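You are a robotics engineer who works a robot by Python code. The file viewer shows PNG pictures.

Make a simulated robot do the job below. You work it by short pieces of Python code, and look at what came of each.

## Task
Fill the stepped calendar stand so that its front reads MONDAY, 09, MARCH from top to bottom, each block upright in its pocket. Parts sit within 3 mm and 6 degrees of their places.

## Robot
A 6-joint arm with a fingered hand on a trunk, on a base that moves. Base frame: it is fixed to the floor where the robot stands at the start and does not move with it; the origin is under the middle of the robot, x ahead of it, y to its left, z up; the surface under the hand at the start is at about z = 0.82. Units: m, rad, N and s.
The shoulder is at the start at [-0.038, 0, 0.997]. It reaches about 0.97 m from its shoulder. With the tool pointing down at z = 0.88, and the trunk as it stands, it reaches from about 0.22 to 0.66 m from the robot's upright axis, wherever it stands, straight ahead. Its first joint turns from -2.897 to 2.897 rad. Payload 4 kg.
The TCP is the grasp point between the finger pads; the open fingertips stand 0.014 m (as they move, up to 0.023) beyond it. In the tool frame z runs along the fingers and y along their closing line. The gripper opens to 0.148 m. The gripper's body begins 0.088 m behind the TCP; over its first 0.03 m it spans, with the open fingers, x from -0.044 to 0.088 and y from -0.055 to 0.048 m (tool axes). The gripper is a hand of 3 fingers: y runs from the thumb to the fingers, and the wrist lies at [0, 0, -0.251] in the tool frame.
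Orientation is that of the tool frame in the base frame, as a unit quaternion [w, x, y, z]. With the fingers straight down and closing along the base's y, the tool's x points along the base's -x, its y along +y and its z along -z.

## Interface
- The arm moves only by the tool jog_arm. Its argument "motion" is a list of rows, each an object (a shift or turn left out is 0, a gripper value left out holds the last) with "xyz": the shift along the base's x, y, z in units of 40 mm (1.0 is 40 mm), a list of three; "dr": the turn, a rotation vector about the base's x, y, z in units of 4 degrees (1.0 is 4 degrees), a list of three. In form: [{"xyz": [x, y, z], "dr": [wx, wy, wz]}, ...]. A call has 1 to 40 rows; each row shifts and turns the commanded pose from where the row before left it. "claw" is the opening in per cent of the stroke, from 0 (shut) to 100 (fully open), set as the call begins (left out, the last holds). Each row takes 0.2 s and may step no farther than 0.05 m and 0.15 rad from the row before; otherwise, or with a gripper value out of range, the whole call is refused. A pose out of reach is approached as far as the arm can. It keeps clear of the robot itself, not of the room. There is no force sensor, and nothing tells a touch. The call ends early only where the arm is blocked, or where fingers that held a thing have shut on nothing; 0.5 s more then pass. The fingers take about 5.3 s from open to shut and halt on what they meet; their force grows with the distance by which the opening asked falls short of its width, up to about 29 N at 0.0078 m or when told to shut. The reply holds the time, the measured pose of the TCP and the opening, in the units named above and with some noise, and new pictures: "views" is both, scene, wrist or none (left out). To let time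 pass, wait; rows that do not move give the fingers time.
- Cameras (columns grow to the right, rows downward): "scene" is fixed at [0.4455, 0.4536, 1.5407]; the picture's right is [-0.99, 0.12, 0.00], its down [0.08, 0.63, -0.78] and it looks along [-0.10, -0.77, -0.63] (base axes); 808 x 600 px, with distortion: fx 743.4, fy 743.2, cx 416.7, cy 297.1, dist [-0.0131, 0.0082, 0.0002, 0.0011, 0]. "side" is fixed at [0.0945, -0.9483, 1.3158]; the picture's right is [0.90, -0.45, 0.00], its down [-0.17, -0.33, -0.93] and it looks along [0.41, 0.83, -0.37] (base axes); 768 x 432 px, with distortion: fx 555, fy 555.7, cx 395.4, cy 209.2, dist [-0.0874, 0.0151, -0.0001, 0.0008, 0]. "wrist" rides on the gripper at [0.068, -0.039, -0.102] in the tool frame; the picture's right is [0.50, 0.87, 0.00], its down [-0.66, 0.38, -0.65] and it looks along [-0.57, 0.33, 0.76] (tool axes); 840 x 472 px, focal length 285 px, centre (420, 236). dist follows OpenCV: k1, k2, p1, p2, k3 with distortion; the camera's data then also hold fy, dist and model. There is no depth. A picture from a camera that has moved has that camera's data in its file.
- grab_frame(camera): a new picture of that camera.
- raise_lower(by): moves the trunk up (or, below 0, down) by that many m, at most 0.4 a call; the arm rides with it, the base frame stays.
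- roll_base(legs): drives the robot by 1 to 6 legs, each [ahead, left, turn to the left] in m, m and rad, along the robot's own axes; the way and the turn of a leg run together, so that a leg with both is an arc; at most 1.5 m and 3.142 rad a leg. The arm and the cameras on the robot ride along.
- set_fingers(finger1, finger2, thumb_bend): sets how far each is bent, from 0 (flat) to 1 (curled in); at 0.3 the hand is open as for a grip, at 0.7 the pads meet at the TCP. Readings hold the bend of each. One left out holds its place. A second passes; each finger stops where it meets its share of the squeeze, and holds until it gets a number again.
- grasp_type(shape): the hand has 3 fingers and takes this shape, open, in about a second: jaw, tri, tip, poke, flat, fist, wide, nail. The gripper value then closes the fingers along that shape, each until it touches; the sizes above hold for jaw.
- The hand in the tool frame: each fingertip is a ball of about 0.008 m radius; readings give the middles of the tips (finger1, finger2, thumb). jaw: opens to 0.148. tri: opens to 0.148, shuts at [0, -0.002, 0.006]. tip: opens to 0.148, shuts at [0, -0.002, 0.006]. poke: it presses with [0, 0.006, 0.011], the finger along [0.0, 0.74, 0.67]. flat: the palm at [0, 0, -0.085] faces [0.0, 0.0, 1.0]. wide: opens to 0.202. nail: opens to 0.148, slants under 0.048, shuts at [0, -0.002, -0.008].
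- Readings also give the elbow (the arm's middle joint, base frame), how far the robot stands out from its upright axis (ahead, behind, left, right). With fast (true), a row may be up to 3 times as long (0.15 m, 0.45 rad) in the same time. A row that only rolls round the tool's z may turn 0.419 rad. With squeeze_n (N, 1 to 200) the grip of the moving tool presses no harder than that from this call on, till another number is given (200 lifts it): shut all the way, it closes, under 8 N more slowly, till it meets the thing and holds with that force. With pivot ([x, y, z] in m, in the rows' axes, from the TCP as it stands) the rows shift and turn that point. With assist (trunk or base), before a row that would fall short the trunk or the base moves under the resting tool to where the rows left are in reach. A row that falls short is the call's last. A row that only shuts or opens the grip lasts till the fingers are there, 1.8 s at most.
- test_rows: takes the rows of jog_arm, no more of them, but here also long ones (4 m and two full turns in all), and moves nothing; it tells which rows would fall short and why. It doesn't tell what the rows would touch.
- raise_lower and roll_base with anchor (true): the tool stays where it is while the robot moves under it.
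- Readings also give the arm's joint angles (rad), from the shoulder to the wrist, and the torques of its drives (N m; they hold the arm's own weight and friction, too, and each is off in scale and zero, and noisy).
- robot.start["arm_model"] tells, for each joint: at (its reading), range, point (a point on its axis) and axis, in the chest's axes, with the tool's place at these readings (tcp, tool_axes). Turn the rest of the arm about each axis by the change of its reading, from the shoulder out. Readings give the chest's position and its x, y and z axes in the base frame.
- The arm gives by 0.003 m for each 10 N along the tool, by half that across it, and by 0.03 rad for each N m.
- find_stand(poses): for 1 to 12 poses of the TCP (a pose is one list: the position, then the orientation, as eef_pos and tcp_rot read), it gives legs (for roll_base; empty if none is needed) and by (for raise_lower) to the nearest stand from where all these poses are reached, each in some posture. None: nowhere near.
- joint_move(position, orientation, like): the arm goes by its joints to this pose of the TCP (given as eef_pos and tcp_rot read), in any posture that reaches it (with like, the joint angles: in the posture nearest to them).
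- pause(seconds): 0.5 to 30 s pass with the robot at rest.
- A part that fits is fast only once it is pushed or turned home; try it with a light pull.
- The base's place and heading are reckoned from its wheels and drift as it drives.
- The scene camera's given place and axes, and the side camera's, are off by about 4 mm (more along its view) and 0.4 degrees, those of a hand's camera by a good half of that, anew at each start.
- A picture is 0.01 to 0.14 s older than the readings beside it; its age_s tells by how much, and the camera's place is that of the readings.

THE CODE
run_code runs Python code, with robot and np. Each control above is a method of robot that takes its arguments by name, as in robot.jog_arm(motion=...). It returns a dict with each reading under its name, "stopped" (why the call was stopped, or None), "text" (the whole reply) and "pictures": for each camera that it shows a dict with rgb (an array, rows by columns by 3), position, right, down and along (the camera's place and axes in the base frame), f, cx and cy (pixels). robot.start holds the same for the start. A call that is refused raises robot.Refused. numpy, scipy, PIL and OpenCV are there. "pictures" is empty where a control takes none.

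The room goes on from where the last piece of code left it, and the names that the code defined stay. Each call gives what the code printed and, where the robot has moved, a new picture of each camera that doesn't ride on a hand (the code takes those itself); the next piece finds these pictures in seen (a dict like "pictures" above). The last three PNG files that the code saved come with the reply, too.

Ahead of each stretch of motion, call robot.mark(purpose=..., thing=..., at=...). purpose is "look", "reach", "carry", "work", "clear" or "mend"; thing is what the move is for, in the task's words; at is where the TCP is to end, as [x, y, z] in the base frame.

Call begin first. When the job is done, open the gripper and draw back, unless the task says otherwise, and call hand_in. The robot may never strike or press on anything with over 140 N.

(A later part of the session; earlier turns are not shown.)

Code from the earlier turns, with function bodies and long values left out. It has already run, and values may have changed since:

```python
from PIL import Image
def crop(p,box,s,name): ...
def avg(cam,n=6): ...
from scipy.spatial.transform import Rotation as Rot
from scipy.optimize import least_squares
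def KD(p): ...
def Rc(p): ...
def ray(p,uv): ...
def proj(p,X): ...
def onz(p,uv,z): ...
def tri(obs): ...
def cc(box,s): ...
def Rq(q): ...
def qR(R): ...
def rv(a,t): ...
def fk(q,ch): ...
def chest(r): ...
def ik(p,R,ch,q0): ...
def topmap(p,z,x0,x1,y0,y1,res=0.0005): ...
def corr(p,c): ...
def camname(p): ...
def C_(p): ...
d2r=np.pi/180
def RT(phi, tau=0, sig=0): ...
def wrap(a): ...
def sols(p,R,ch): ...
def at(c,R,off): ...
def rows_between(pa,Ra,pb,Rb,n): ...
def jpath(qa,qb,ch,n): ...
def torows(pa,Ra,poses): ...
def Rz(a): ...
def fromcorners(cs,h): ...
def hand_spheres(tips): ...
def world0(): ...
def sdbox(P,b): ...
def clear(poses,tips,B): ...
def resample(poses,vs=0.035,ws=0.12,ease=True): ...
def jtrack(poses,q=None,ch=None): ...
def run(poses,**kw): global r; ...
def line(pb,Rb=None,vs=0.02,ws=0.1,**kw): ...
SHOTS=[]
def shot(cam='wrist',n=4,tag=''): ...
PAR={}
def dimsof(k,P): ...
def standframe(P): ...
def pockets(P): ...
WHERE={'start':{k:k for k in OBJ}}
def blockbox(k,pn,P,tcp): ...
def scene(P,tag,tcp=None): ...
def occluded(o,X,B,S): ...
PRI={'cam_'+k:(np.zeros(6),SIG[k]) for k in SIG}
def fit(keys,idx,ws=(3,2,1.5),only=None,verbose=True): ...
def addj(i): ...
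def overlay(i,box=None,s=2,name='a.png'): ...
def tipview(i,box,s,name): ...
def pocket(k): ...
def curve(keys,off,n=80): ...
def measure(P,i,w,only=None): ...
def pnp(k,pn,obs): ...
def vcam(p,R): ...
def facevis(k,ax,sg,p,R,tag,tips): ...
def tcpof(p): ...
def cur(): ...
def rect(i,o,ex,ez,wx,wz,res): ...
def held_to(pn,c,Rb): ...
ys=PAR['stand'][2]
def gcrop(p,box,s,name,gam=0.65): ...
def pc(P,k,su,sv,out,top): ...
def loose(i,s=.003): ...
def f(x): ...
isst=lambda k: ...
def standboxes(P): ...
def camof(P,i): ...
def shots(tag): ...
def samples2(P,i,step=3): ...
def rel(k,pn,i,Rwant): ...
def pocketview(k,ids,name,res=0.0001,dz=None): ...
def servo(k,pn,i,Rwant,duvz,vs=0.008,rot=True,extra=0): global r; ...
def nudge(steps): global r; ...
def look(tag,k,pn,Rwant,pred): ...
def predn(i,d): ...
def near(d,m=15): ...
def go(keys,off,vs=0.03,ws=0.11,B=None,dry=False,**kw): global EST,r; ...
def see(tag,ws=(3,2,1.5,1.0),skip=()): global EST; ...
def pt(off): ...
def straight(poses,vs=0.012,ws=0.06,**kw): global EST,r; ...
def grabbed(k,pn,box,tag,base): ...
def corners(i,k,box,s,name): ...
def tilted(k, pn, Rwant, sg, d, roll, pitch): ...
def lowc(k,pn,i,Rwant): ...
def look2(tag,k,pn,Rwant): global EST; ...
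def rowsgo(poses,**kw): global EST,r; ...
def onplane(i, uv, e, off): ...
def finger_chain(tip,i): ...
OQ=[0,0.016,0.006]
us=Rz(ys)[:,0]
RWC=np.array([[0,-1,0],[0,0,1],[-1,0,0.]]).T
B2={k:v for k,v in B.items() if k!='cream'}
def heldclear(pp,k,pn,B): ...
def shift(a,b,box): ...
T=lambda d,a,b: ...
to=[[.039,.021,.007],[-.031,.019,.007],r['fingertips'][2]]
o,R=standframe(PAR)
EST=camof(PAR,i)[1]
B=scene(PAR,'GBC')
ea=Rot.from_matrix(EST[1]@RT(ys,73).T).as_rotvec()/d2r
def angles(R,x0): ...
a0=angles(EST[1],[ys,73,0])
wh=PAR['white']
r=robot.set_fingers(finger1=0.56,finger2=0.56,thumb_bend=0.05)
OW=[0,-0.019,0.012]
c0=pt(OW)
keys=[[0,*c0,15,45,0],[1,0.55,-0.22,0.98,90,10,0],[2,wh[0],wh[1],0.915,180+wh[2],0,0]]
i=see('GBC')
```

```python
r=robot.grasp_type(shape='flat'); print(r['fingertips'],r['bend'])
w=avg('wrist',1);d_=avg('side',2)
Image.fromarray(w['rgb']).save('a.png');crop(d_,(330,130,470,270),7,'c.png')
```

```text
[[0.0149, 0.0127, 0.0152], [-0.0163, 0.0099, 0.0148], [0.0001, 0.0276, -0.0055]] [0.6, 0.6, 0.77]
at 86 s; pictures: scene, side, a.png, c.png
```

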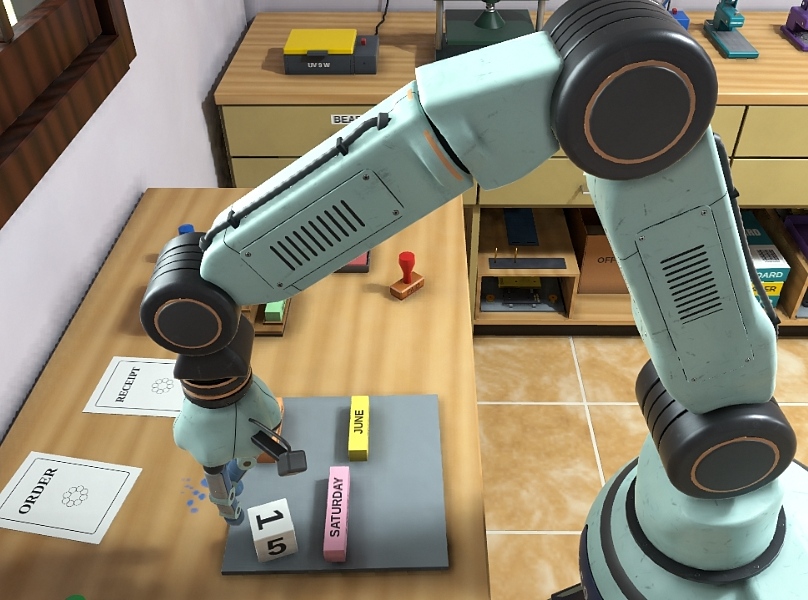

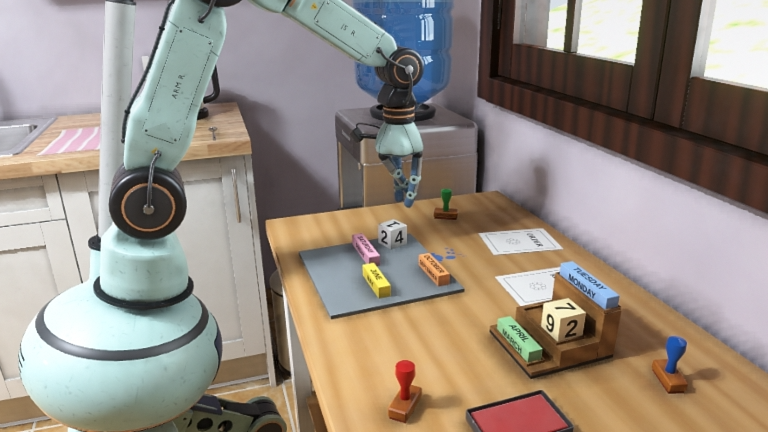

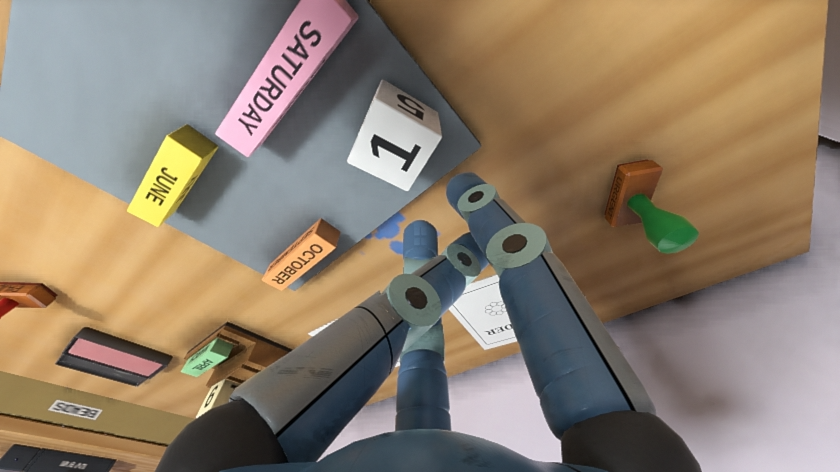

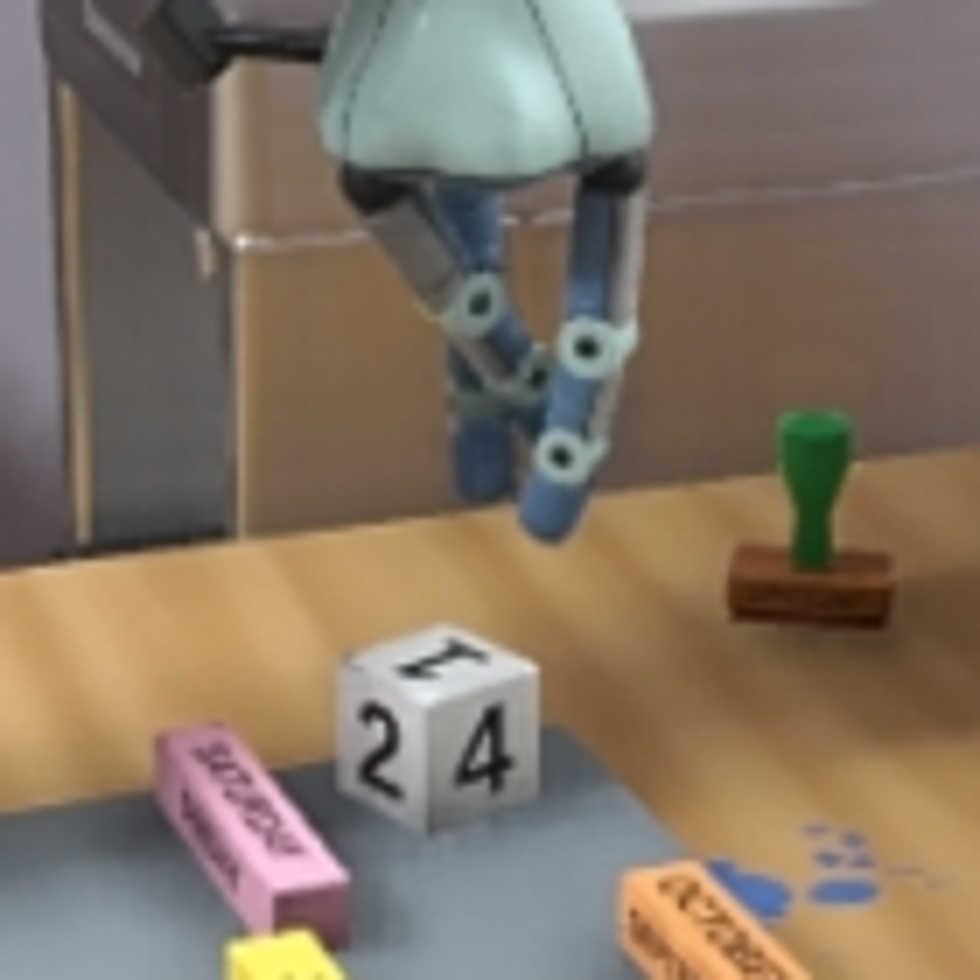

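```python
r=robot.set_fingers(thumb_bend=0.44); print(r['fingertips'],r['bend'],r['shape'])
_fc=finger_chain
def finger_chain2(tip,i):
    if i<2 and tip[2]>0.0115:
        e=np.array([[.866,.5,0],[-.866,.5,0]][i]); b=0.036*e+[0,0,-0.092]; t=np.array(tip); return [b,b+(t-b)*0.49+0.003*e,b+(t-b)*0.8+0.002*e,t]
    return _fc(tip,i)
finger_chain=finger_chain2
ft=np.array(r['fingertips']); 
if ft[:2,2].min()>0.0115:
    OF=[(ft[0,0]+ft[1,0])/2+0.0007,ft[:2,1].mean(),0.015]; uw=Rz(wh[2])[:,0]
    cf=np.array([wh[0],wh[1],PAR['zm'][0]+.042-.013])-(0.021+0.008+0.002)*uw; Rw=RT(wh[2],-6); pw=at(cf,Rw,OF)
    OW=list(Rw.T@(np.array([wh[0],wh[1],PAR['zm'][0]+.021])-pw)); print(OW)
    robot.mark(purpose='reach',thing='day block (0)',at=[float(x) for x in pw])
    print(near(clear([(pw,Rw)],[ft[0],ft[1],[0,-.057,.006]],B)),sols(pw,Rw,chest(r))[0]/d2r)
    keys=[[0,*pt(OW),180+wh[2],0,0],[1,wh[0],wh[1],PAR['zm'][0]+.021+0.04,wh[2],-6,0]]
    go(keys,OW,B=B,ws=0.145)
    i=see('GBC'); print(EST[0]-pw)
    overlay(i,None,1.7,'a.png');crop(SHOTS[i+2],(330,130,470,270),7,'c.png')
```

```text
[[0.0128, 0.013, 0.0148], [-0.0149, 0.0081, 0.0155], [-0.0005, -0.001, 0.0096]] [0.6, 0.6, 0.29] fingers
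[np.float64(-0.0003499999999999871), np.float64(-0.021116406462557732), np.float64(0.01971579280164889)]
{'white': (-1.1, 0, 32)} [  3.9987  10.274    0.     112.4162  -1.1189  51.73   164.5565]
23 q min [  4.   5. 106.  -4.  52. -12.   0.] max [  6.   7. 111.   1.  58. 164.   0.] step 9.0
{}
every row is in reach
stopped None err [-1.6  0.9 -0.1] [0.04 0.16 0.19] [  4.   7. 110.  -1.  58. 164.] [[0.012, 0.0135, 0.0155], [-0.0149, 0.0081, 0.0155], [0.0001, -0.056, 0.0062]]
med px [(95, 339, 0.26)]
j95 [-0.0003  0.0009 -0.0012  0.0007  0.003  -0.    ]
[-0.0019  0.0018  0.0387]
at 93 s; pictures: scene, side, a.png, c.png
```

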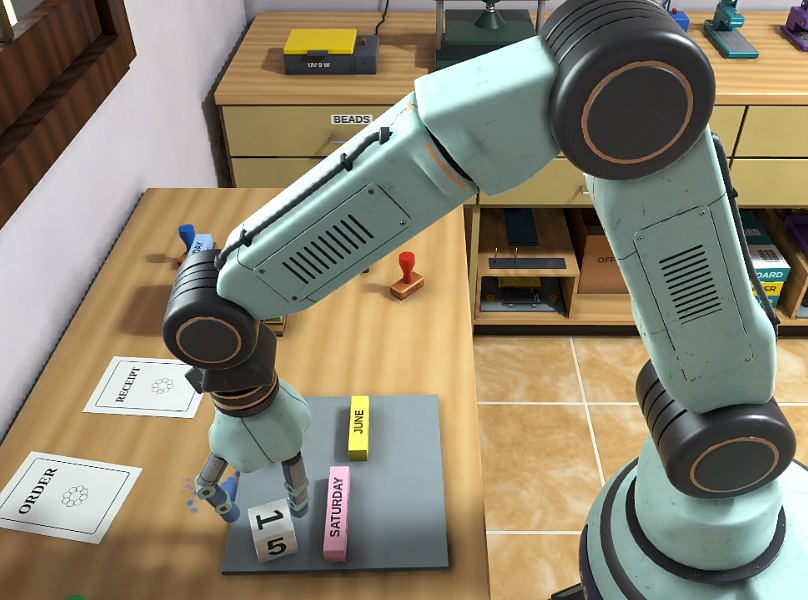

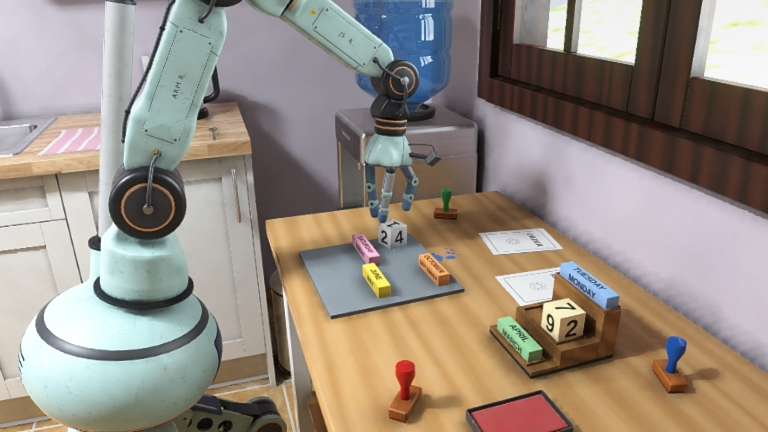

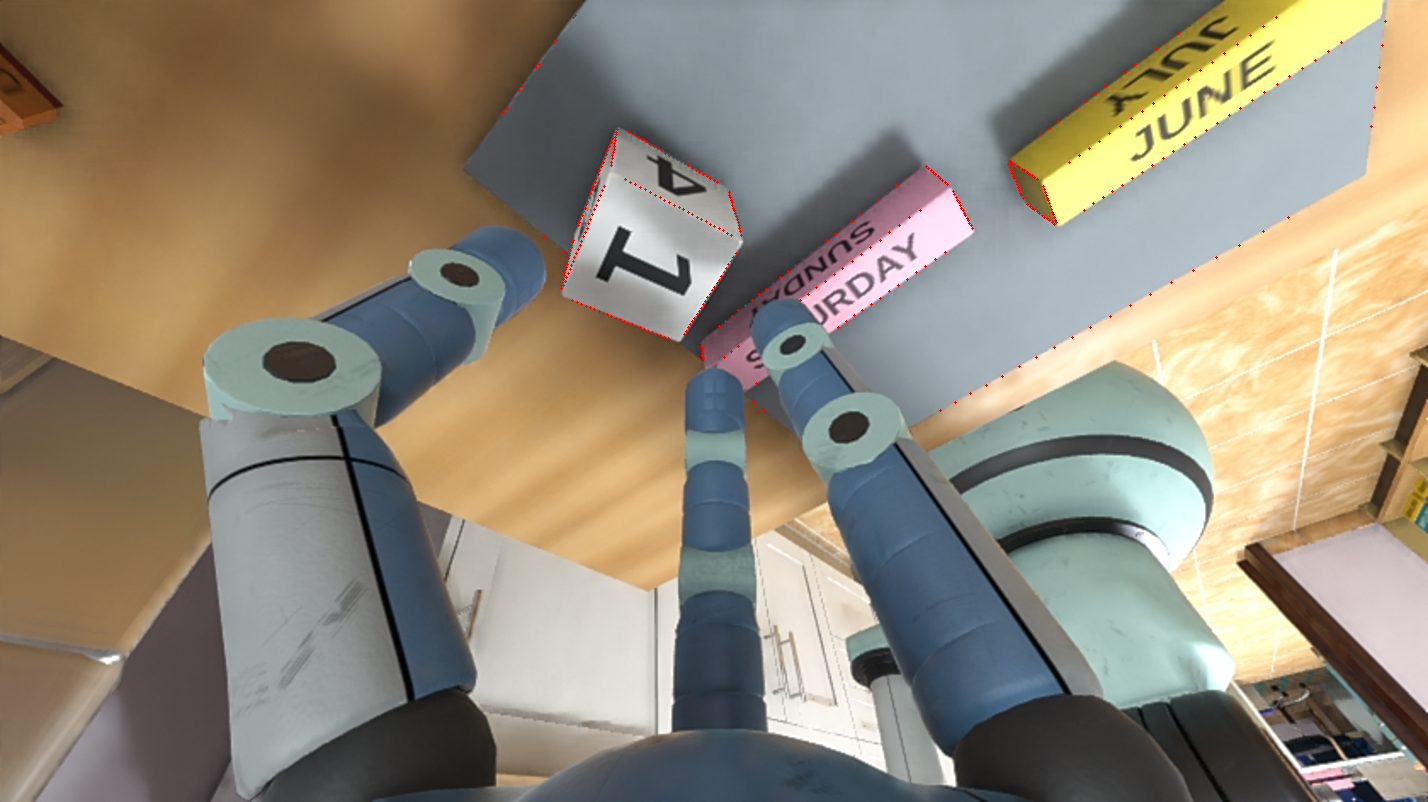

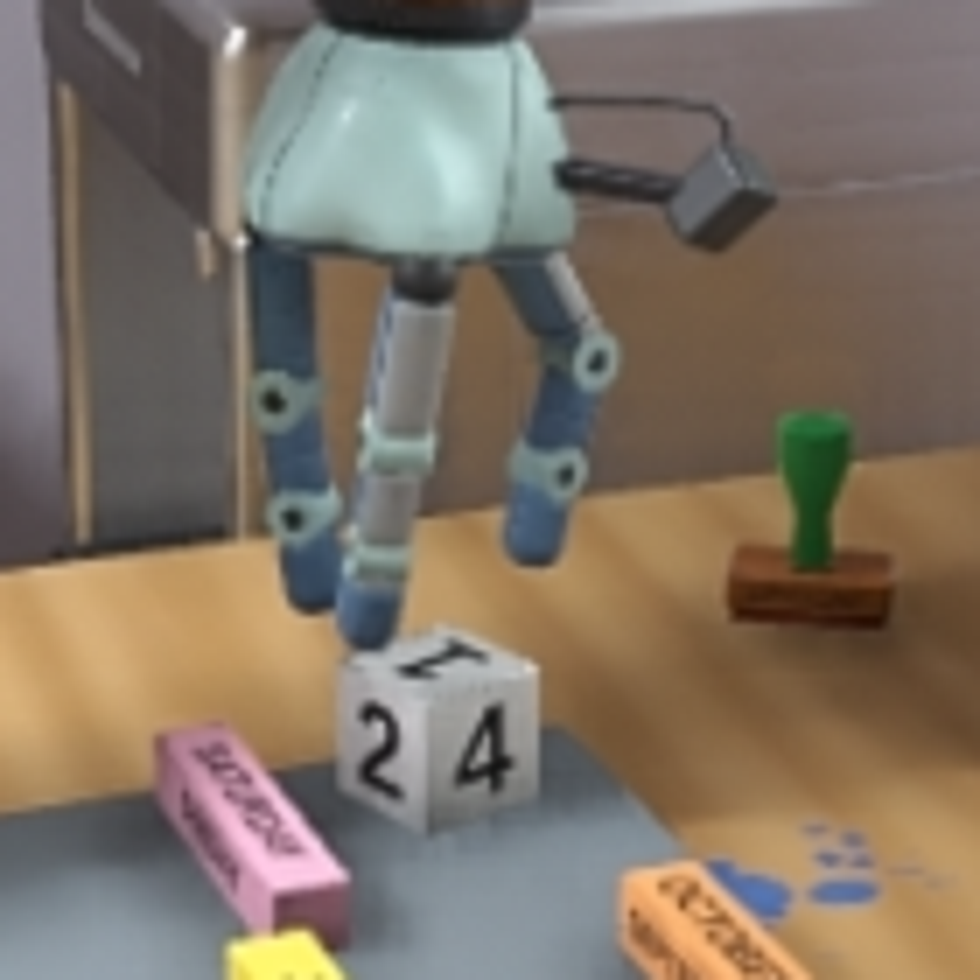

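```python
import inspect
from PIL import Image
w=robot.grab_frame(camera='wrist'); im=w['pictures']['wrist']['rgb']; Image.fromarray(im).resize((1680,944),Image.LANCZOS).save('w.png')
print(w.get('fingertips'))
sc=robot.grab_frame(camera='scene')['pictures']['scene']['rgb']; Image.fromarray(sc).resize((1616,1200),Image.LANCZOS).save('s.png')
sd=robot.grab_frame(camera='side')['pictures']['side']['rgb']; Image.fromarray(sd).resize((1536,864),Image.LANCZOS).save('d.png')
for s in [0,.001,.002,.003,.004]:
    print(s,near(clear([(pw-uw*s+[0,0,z],Rw) for z in (0.02,.015,0.01,.005,0)],r['fingertips'],B)))
```

```text
None
0 {'white': (-1.1, 4, 32)}
0.001 {'white': (-0.1, 4, 32)}
0.002 {'white': (0.9, 4, 32)}
0.003 {'pink': (14.8, 4, 35), 'white': (1.9, 4, 32)}
0.004 {'pink': (13.9, 4, 35), 'white': (2.9, 4, 32)}
at 93 s; pictures: w.png, s.png, d.png
```

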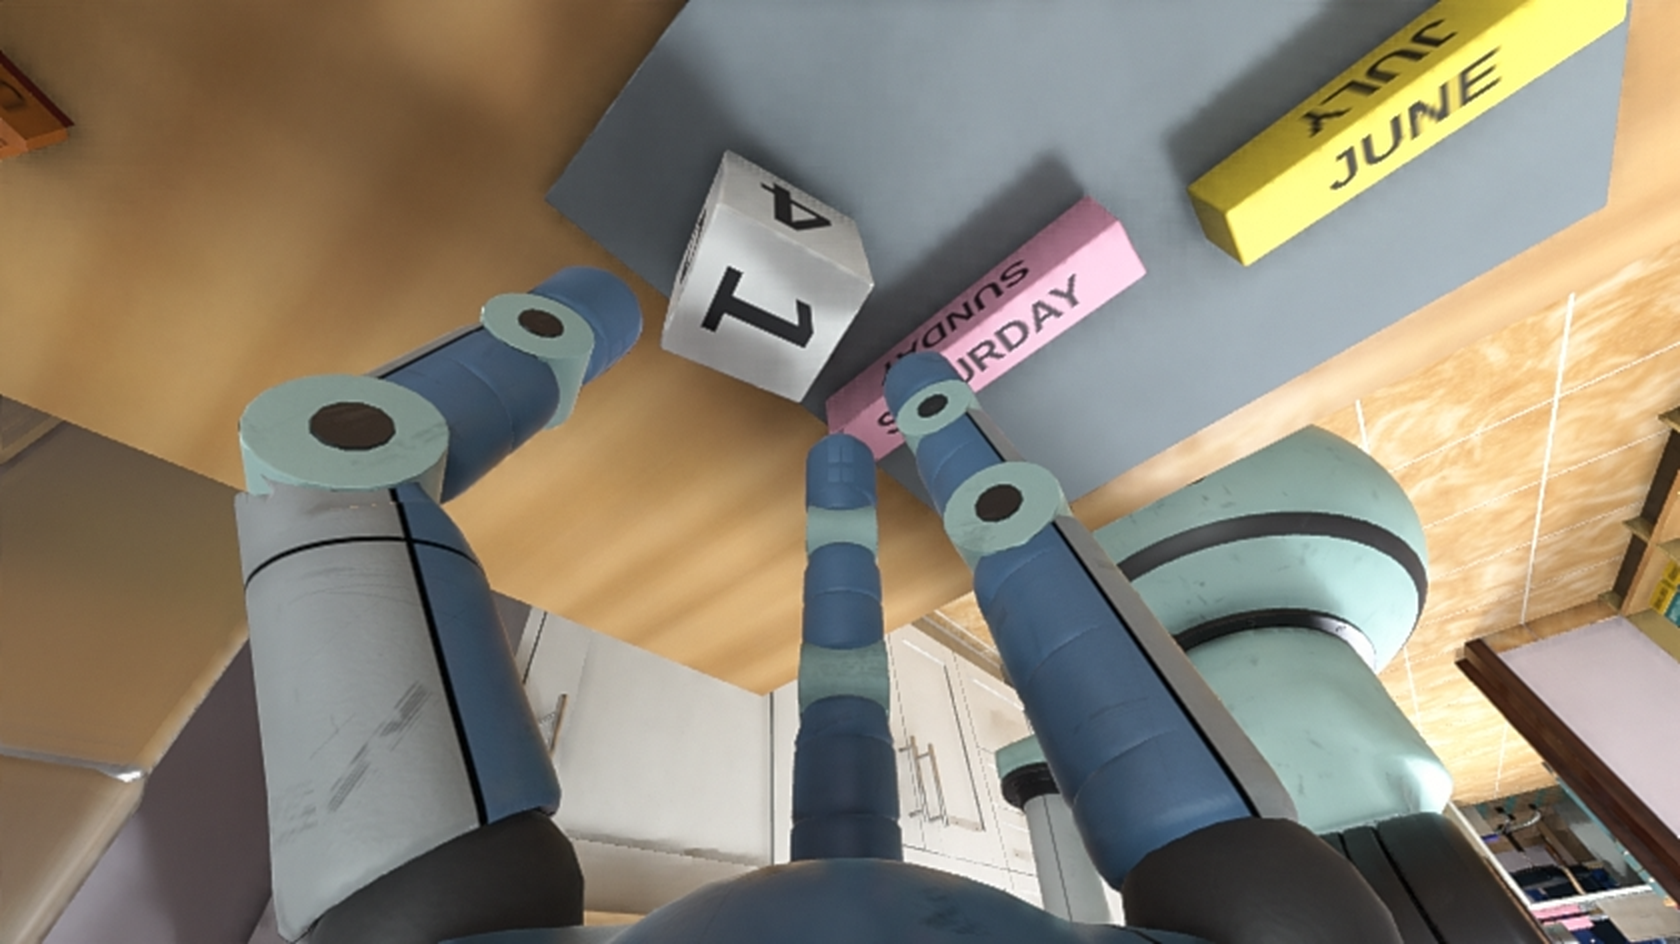

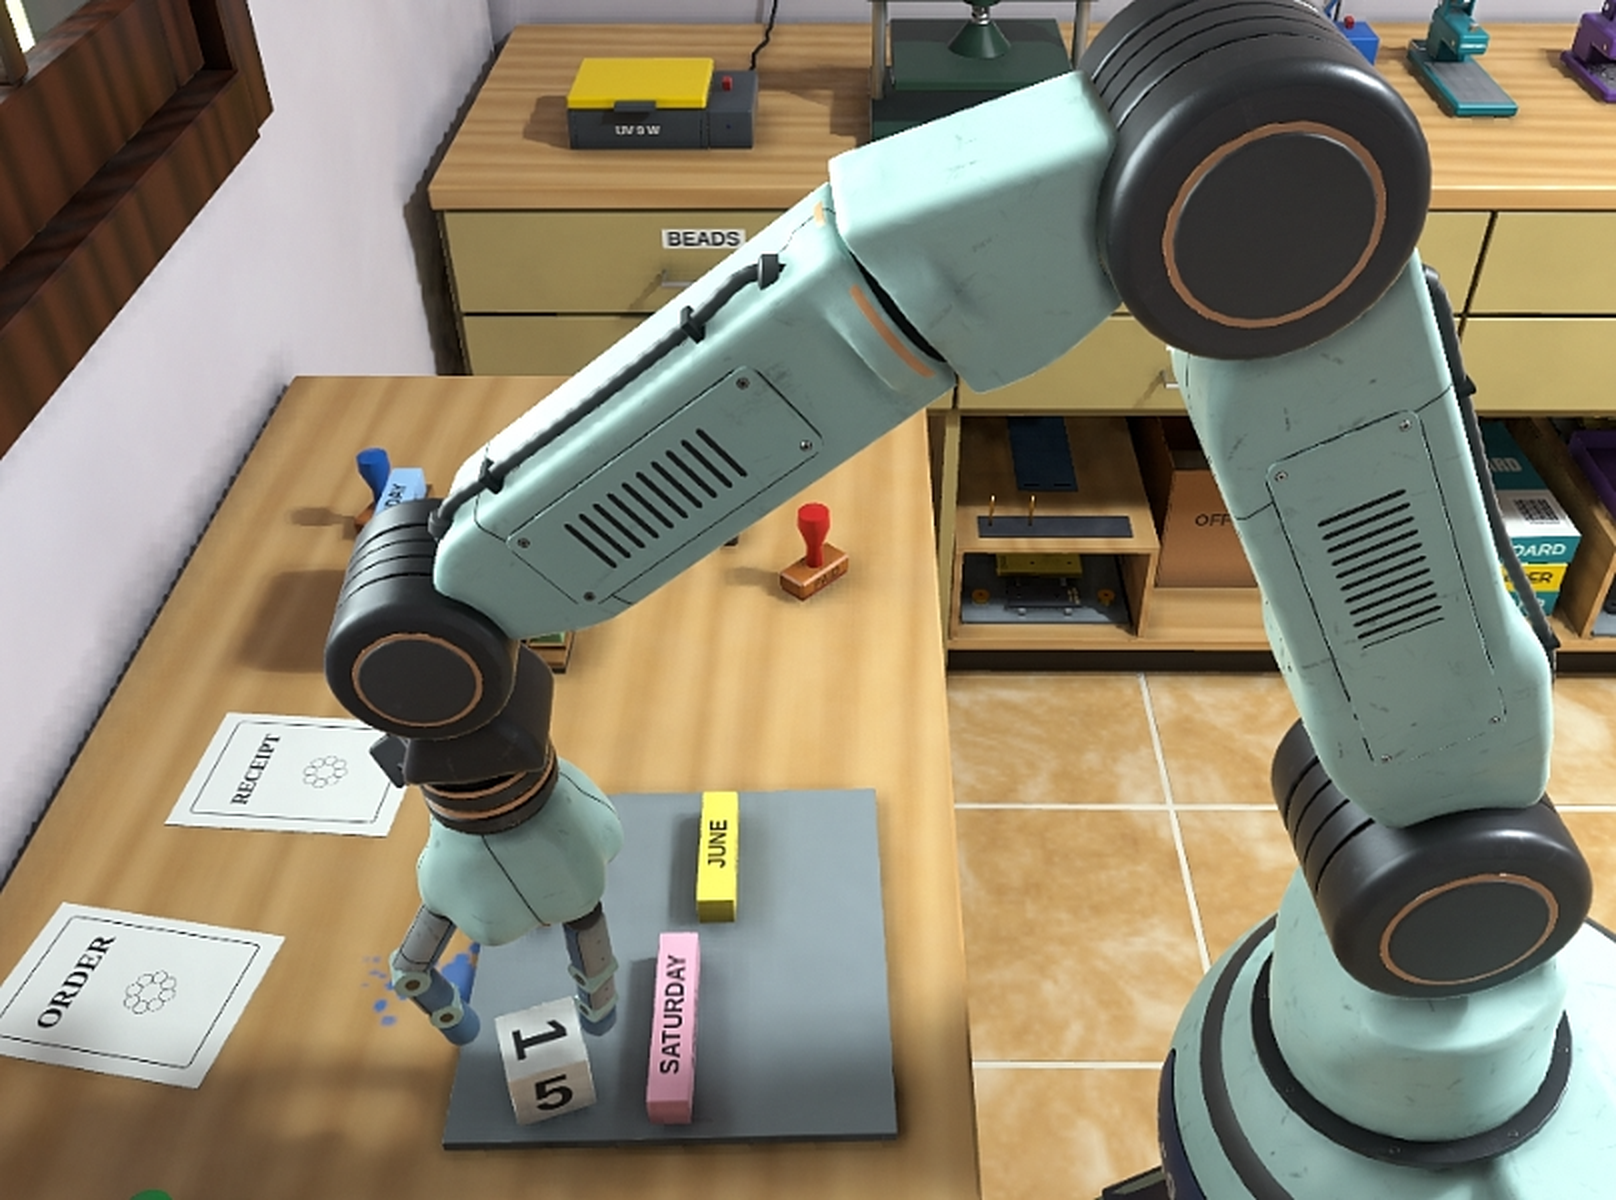

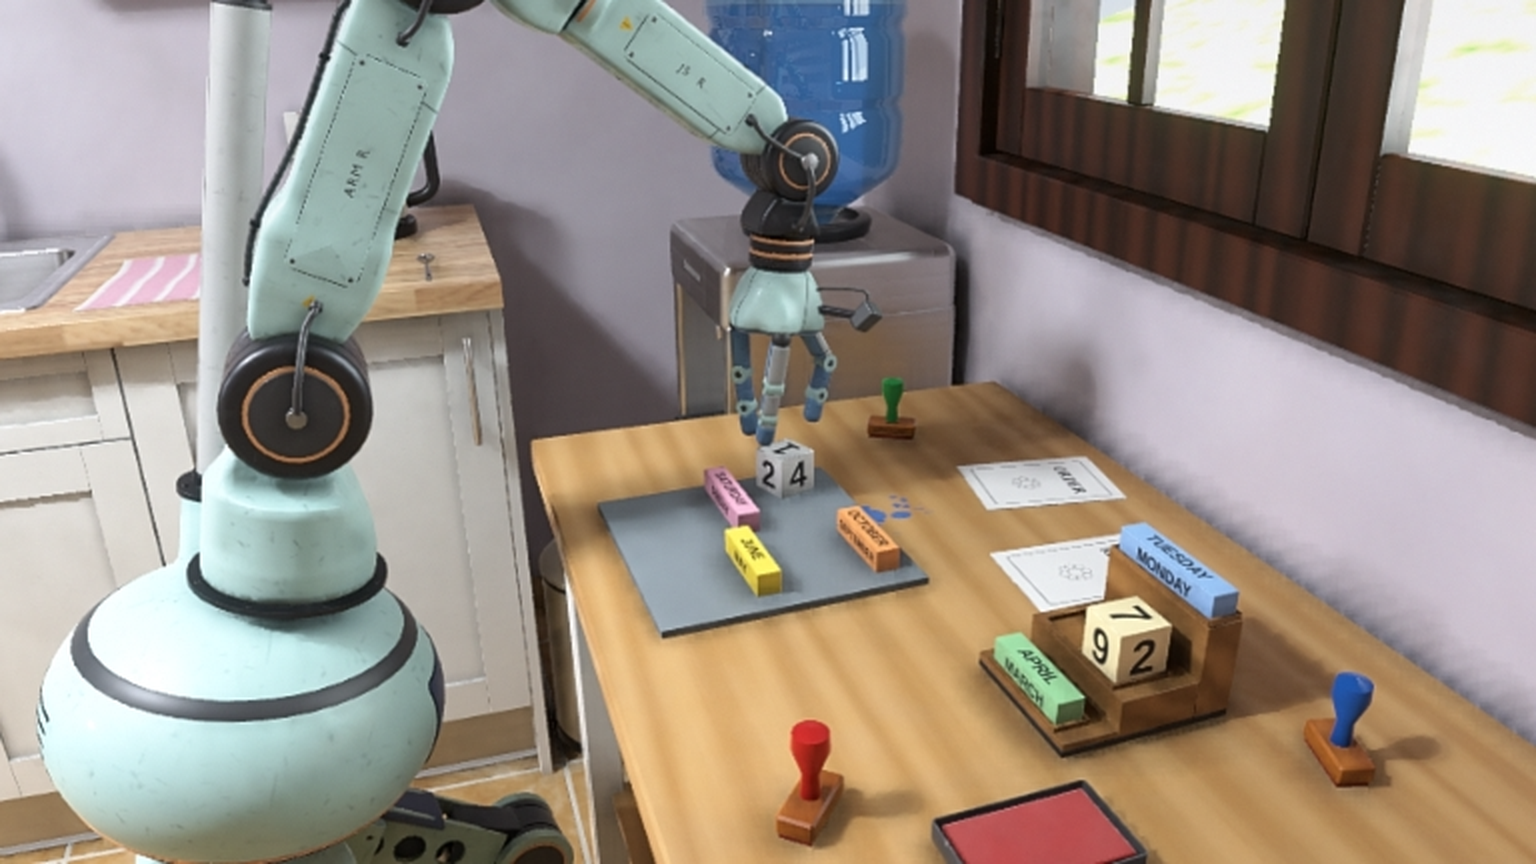

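```python
import cv2
cp=np.array([0.068,-0.039,-0.102]); cr=np.array([0.5,0.866,0]); cd=np.array([-0.66,0.38,-0.65]); ca=np.array([-0.57,0.33,0.76]); ca/=np.linalg.norm(ca); cd=np.cross(ca,cr)
def wp(p):
    d=np.array(p)-cp; return np.array([420+285*d@cr/(d@ca),236+285*d@cd/(d@ca)]),285*0.008/(d@ca)
s=6; x0,y0=370,150; c=cv2.resize(im[y0:y0+170,x0:x0+190],None,fx=s,fy=s,interpolation=cv2.INTER_CUBIC).copy()
for p,col in [([0.012,0.0135,0.0155],(255,0,0)),([0.0149,0.0081,0.0155],(0,255,0)),([-0.0149,0.0081,0.0155],(255,0,0)),([-0.012,0.0135,0.0155],(0,255,0))]:
    q,rad=wp(p); cv2.circle(c,(int((q[0]-x0)*s),int((q[1]-y0)*s)),int(rad*s),col,1)
Image.fromarray(c).save('a.png')
print(SHOTS[95].keys(), w.keys())
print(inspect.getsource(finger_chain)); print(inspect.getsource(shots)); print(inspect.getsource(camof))
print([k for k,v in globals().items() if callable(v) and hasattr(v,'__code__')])
```

```text
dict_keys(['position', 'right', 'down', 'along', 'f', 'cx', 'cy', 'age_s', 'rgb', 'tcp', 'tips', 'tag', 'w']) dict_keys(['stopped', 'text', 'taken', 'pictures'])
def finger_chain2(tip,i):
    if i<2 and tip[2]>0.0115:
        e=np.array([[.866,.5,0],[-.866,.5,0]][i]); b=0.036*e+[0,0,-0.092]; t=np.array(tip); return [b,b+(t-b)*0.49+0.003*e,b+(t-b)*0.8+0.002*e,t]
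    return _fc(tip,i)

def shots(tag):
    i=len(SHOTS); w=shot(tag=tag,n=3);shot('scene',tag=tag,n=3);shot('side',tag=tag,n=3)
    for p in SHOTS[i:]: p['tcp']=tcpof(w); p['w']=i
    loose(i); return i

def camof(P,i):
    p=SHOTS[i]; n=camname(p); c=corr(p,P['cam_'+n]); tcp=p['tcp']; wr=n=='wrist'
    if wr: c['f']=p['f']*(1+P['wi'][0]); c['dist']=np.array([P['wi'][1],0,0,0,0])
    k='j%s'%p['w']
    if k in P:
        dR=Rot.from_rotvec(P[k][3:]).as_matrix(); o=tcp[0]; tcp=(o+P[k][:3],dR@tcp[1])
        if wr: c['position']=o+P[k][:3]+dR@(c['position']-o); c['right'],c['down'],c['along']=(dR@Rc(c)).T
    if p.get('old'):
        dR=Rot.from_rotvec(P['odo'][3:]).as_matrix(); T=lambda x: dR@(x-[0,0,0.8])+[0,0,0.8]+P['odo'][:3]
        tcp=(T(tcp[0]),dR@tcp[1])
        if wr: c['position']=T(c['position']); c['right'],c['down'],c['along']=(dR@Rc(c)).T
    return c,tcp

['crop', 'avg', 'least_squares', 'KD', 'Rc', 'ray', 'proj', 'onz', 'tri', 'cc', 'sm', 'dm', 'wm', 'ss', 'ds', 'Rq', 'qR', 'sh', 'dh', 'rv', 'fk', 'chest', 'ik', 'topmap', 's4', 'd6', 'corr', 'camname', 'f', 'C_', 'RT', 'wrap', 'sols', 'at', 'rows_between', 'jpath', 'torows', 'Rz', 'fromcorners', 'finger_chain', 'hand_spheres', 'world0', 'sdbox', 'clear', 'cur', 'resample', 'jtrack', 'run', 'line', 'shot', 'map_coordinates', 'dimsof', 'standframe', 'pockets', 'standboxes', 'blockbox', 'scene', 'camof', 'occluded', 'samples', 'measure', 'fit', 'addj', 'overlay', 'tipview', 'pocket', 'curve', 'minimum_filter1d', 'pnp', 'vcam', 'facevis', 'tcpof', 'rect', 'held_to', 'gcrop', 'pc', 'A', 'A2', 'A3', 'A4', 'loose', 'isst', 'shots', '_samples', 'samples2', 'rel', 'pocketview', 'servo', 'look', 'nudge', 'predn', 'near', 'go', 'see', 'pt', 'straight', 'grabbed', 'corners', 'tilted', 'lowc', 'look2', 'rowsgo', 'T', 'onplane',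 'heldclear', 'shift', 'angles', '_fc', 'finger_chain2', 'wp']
at 93 s; pictures: a.png
```

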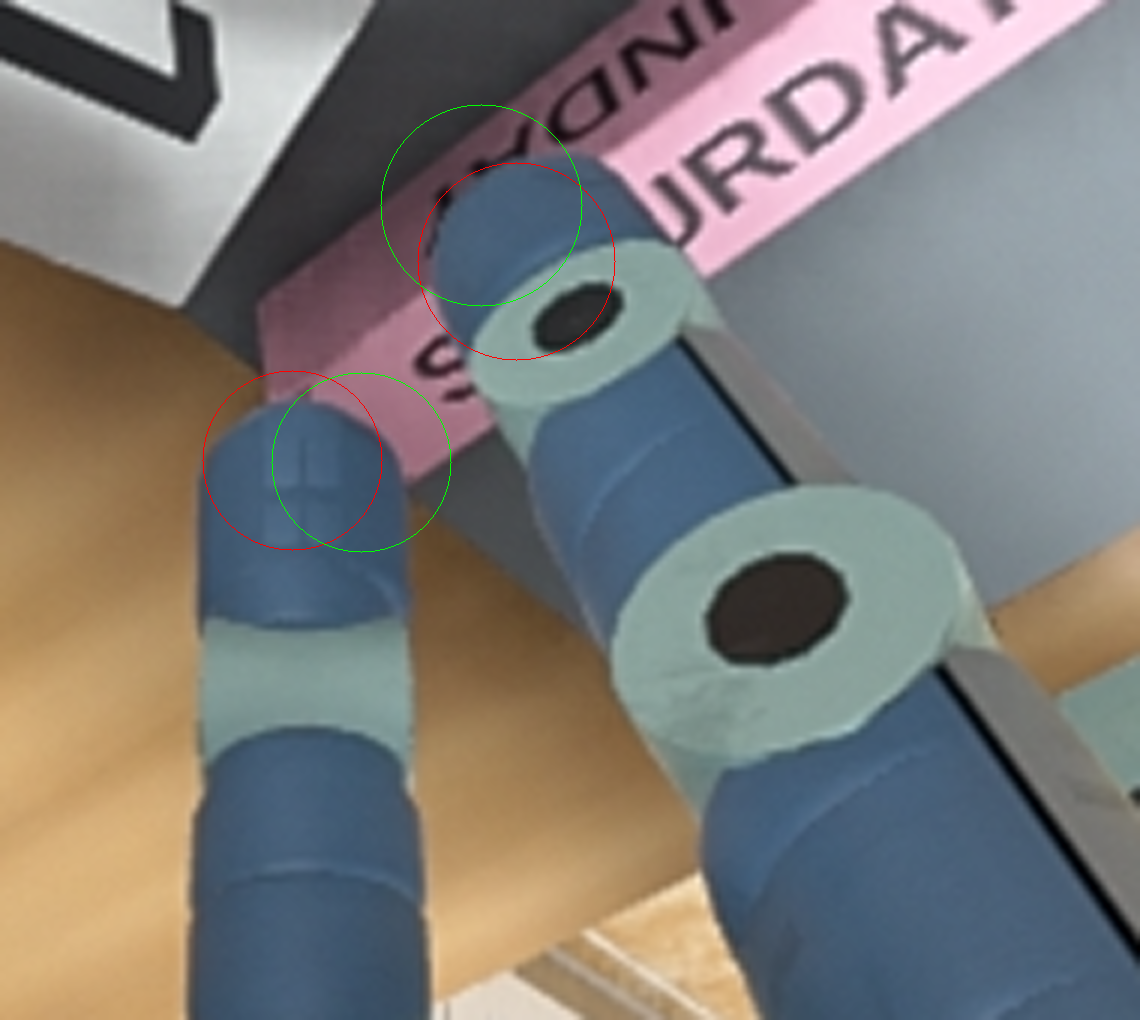

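```python
last=None
for i,p in enumerate(SHOTS):
    if 'tips' in p and p['tips']!=last: print(i,p['tag'],p['tips']); last=p['tips']
# unwarp +x face of white in the best shots
b=B['white']; cand=[]
for i,p in enumerate(SHOTS):
    if camname(p)!='wrist': continue
    try: c,_=camof(PAR,i)
    except Exception as e: continue
    fc=b[0]+b[1][:,0]*.021; d=np.array(c['position'])-fc; cs=d@b[1][:,0]/np.linalg.norm(d); q=proj(c,fc[None])[0]
    if cs>0.1 and 10<q[0]<830 and 10<q[1]<462 and -d@np.array(c['along'])>0: cand.append((cs/np.linalg.norm(d),i))
cand.sort(reverse=True); print(cand[:8]); outs=[]
for _,i in cand[:5]:
    c,_=camof(PAR,i); g=np.linspace(-.028,.028,240); Y,Z=np.meshgrid(g,-g); P=b[0]+np.c_[np.full(Y.size,.021),Y.ravel(),Z.ravel()]@b[1].T
    q=proj(c,P).reshape(240,240,2).astype(np.float32); outs.append(cv2.remap(np.array(SHOTS[i]['rgb']).astype(np.uint8),q[...,0],q[...,1],cv2.INTER_CUBIC))
Image.fromarray(np.hstack(outs)).save('a.png')
```

```text
0 start [[0.0711, 0.0406, 0.0061], [-0.0709, 0.0408, 0.0063], [-0.0004, -0.0818, 0.0061]]
3 start [[0.0571, 0.0336, 0.0056], [-0.0571, 0.0329, 0.0069], [0.0, 0.0166, -0.0192]]
4 start [[0.0571, 0.0336, 0.0056], [-0.0571, 0.0329, 0.0069], [0.0, 0.0274, -0.041]]
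5 start [[0.0571, 0.0336, 0.0056], [-0.0571, 0.0329, 0.0069], [-0.0003, 0.0274, -0.0425]]
8 start [[0.0571, 0.0336, 0.0056], [-0.0571, 0.0329, 0.0069], [0.0008, 0.0269, -0.0449]]
11 g [[0.0489, 0.0291, 0.0064], [-0.0492, 0.0283, 0.0055], [-0.0005, 0.0269, -0.0433]]
26 g2 [[0.0489, 0.0291, 0.0064], [-0.0489, 0.0286, 0.0062], [-0.0005, 0.0269, -0.0433]]
35 G [[0.0667, 0.0388, 0.0053], [-0.0671, 0.0388, 0.0054], [0.0, 0.0269, -0.0408]]
38 G [[0.0682, 0.0389, 0.0064], [-0.0679, 0.0391, 0.0055], [-0.0001, 0.0272, -0.0423]]
41 b [[0.062, 0.0338, 0.005], [-0.0611, 0.0343, 0.0058], [-0.0001, 0.0272, -0.0423]]
44 b [[0.0614, 0.0354, 0.0048], [-0.0607, 0.0338, 0.0045], [-0.0002, 0.0267, -0.0406]]
47 T [[0.0679, 0.0386, 0.0057], [-0.0675, 0.0378, 0.0063], [-0.0002, 0.0274, -0.0438]]
50 T [[0.0679, 0.0386, 0.0057], [-0.067, 0.0394, 0.0059], [0.0004, 0.0273, -0.0408]]
53 b2 [[0.0582, 0.0334, 0.0056], [-0.0643, 0.0345, 0.0057], [-0.0002, 0.0277, -0.0419]]
56 b2 [[0.055, 0.0327, 0.0073], [-0.0656, 0.0346, 0.0034], [-0.0004, 0.0274, -0.0416]]
68 GB [[0.0638, 0.037, 0.0069], [-0.0717, 0.0404, 0.0048], [-0.0005, 0.0258, -0.0444]]
71 GB [[0.036, 0.0216, 0.0061], [-0.0428, 0.0253, 0.0087], [-0.0002, 0.0285, -0.0414]]
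74 c [[0.0281, 0.0134, 0.0082], [-0.0252, 0.013, 0.0071], [0.0006, 0.0296, -0.0381]]
77 c [[0.0298, 0.012, 0.0078], [-0.0219, 0.0147, 0.0072], [0.0001, 0.0284, -0.0376]]
80 c [[0.0298, 0.012, 0.0078], [-0.0219, 0.0147, 0.0072], [0.0, 0.0298, -0.038]]
86 c [[0.0306, 0.0124, 0.0084], [-0.0219, 0.0147, 0.0072], [0.0005, 0.0273, -0.0379]]
89 GBC [[0.0408, 0.0234, 0.0061], [-0.0331, 0.019, 0.0061], [0.0001, 0.0283, -0.0377]]
92 GBC [[0.0294, 0.0168, 0.0055], [-0.0301, 0.0169, 0.0059], [-0.0002, -0.1144, -0.0148]]
95 GBC [[0.012, 0.0135, 0.0155], [-0.0149, 0.0081, 0.0155], [0.0001, -0.056, 0.0062]]
[(np.float64(4.82532130788002), 74), (np.float64(3.121216762102818), 71), (np.float64(0.4471759555416152), 17)]
at 93 s; pictures: a.png
```

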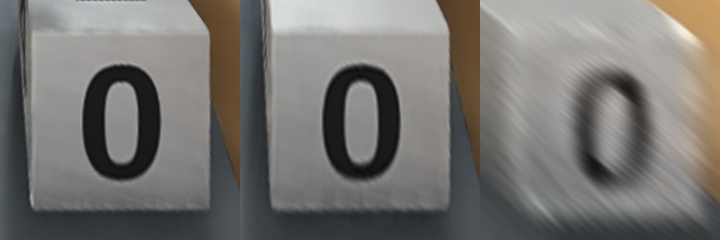

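```python
tp=np.array(r['fingertips']); OF=(tp[0]+tp[1])/2
Rw2=Rw@rv([0,0,1],-10*d2r); pw2=at(cf+Rw[:,0]*0.001-uw*0.0005,Rw2,OF)
print(pw2,near(clear(resample([EST,(pw2+[0,0,.021],Rw2),(pw2,Rw2)],0.003,0.02),r['fingertips'],B)))
print([np.round(B['white'][1].T@(pw2+Rw2@t-B['white'][0])*1000,1) for t in tp])
robot.mark(purpose='reach',thing='day block (0)',at=[float(x) for x in pw2])
straight([(pw2+[0,0,.021],Rw2),(pw2,Rw2)],vs=0.009,ws=0.07,squeeze_n=12)
i=see('GBC'); print(i,EST[0]-pw2); print([np.round(B['white'][1].T@(pt(t)-B['white'][0])*1000,1) for t in r['fingertips']])
overlay(i,(250,100,560,320),4,'a.png')
```

```text
[ 0.528  -0.0338  0.87  ] {'white': (0.9, 16, 14)}
[array([-31.8, -14.7,   8.1]), array([-31.2,  12.7,   8. ]), array([35.2,  9.1, 10.4])]
6 stopped None err [-1.4 -1.1  1.9] [[0.012, 0.0135, 0.0155], [-0.0149, 0.0081, 0.0155], [0.0001, -0.056, 0.0062]] [0.19, -14.0, -0.06, -6.26, -0.06, -0.02, 0.02]
med px [(98, 351, 0.25)]
j98 [ 0.0014  0.0012 -0.0013  0.0002 -0.0004  0.0011]
98 [0.     0.0001 0.0006]
[array([-31.8, -14.6,   8.7]), array([-31.1,  12.8,   8.6]), array([35.2,  9. , 11. ])]
at 94 s; pictures: scene, side, a.png
```

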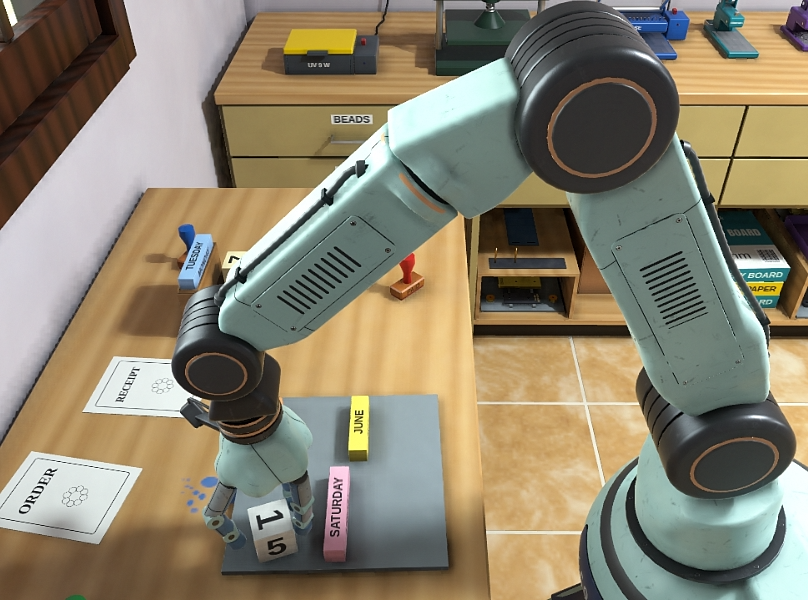

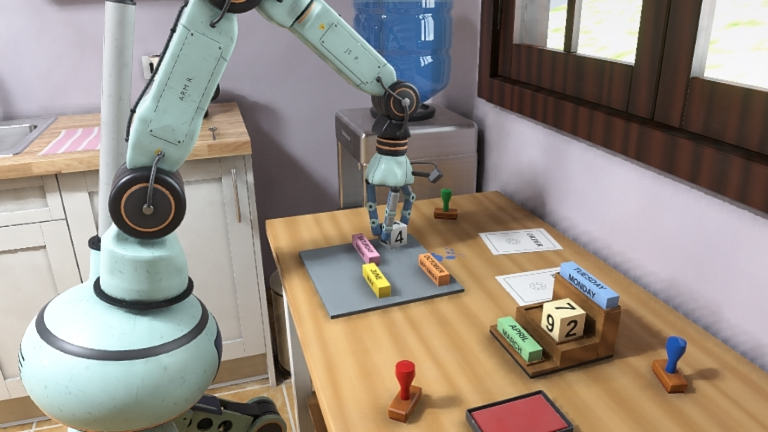

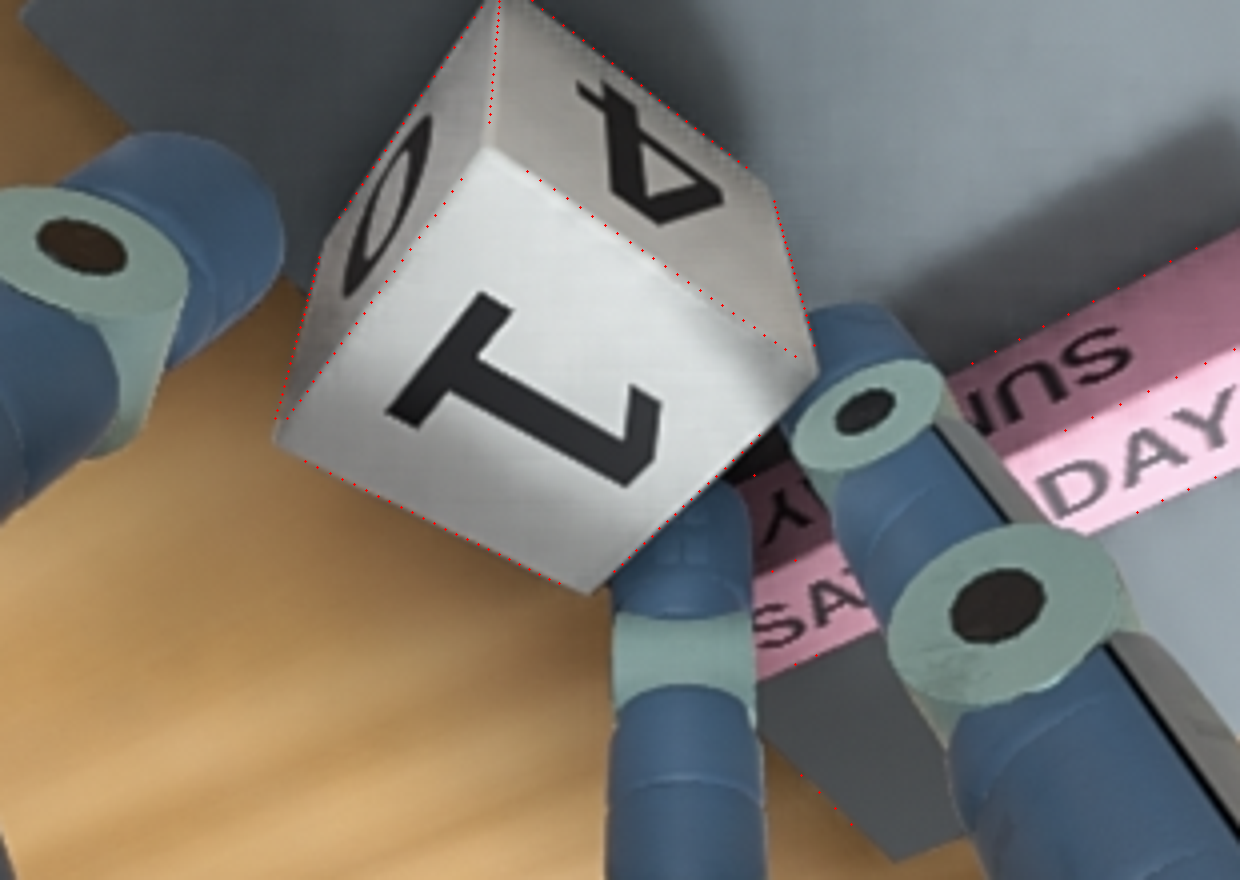

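```python
r=robot.set_fingers(thumb_bend=0.57); print(r['text'])
grabbed('white','h_white',(B['white'][0]-uw*0.003,B['white'][1]),'w','GBC'); PRI['h_white']=(PAR['h_white'].copy(),np.r_[[.004]*3,[.08]*3])
i=see('w',skip=('white',)); print(i,EST[0]-pw2)
fit(['h_white'],[i,i+1,i+2],ws=(6,4,3,2,1.5,1.0),only=lambda k:k=='white')
bw=blockbox('white','h_white',PAR,EST); print(B['white'][1].T@(bw[0]-B['white'][0])*1000,Rot.from_matrix(B['white'][1].T@bw[1]).as_rotvec()/d2r)
print([np.round(bw[1].T@(pt(t)-bw[0])*1000,1) for t in r['fingertips']])
overlay(i,(250,80,560,320),4,'a.png')
```

```text
clock: 95.5
eef_pos: [0.5294, -0.0343, 0.8732]
tcp_rot: [0.038, 0.828, -0.558, -0.036]
width: 0.043
shape: fingers
bend: [0.6, 0.6, 0.39]
fingertips: [[0.0134, 0.0155, 0.0154], [-0.0155, 0.0112, 0.015], [-0.0008, -0.0423, 0.007]]
joint angles: [0.073, 0.176, 0.0, 1.957, -0.017, 0.911, 2.698]
joint torques: [-0.03, -14.31, -0.04, -6.53, -0.06, 0.09, -0.01]
elbow: [0.278, -0.0068, 1.3316]
trunk travel left (down, up): [-0.146, 0.17]
robot x, y, heading: [0.1434, 0.0005, 0.002]
stands out: [0.484, 0.316, 0.362, 0.26]
chest position: [0.0769, 0.0001, 1.0037]
chest axes: [[0.9803, 0.0018, -0.1973], [-0.0018, 1.0, 0.0], [0.1973, 0.0004, 0.9803]]
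med px [(101, 179, 0.26)]
j101 [ 0.0028  0.0013 -0.0001  0.0037 -0.0002 -0.0029]
101 [0.0016 0.0001 0.0015]
med px [(101, 122, 0.26), (102, 61, 0.26), (103, 29, 0.22)]
h_white [ 0.0028 -0.0155  0.0213 -2.2888  2.0522  0.0973]
[-4.0022 -0.9098  1.0182] [0.9479 0.7155 3.3553]
[array([-29. , -13.8,   8.7]), array([-27.8,  15.4,   8.8]), array([27.5,  6.6, 11.8])]
at 96 s; pictures: scene, side, a.png
```

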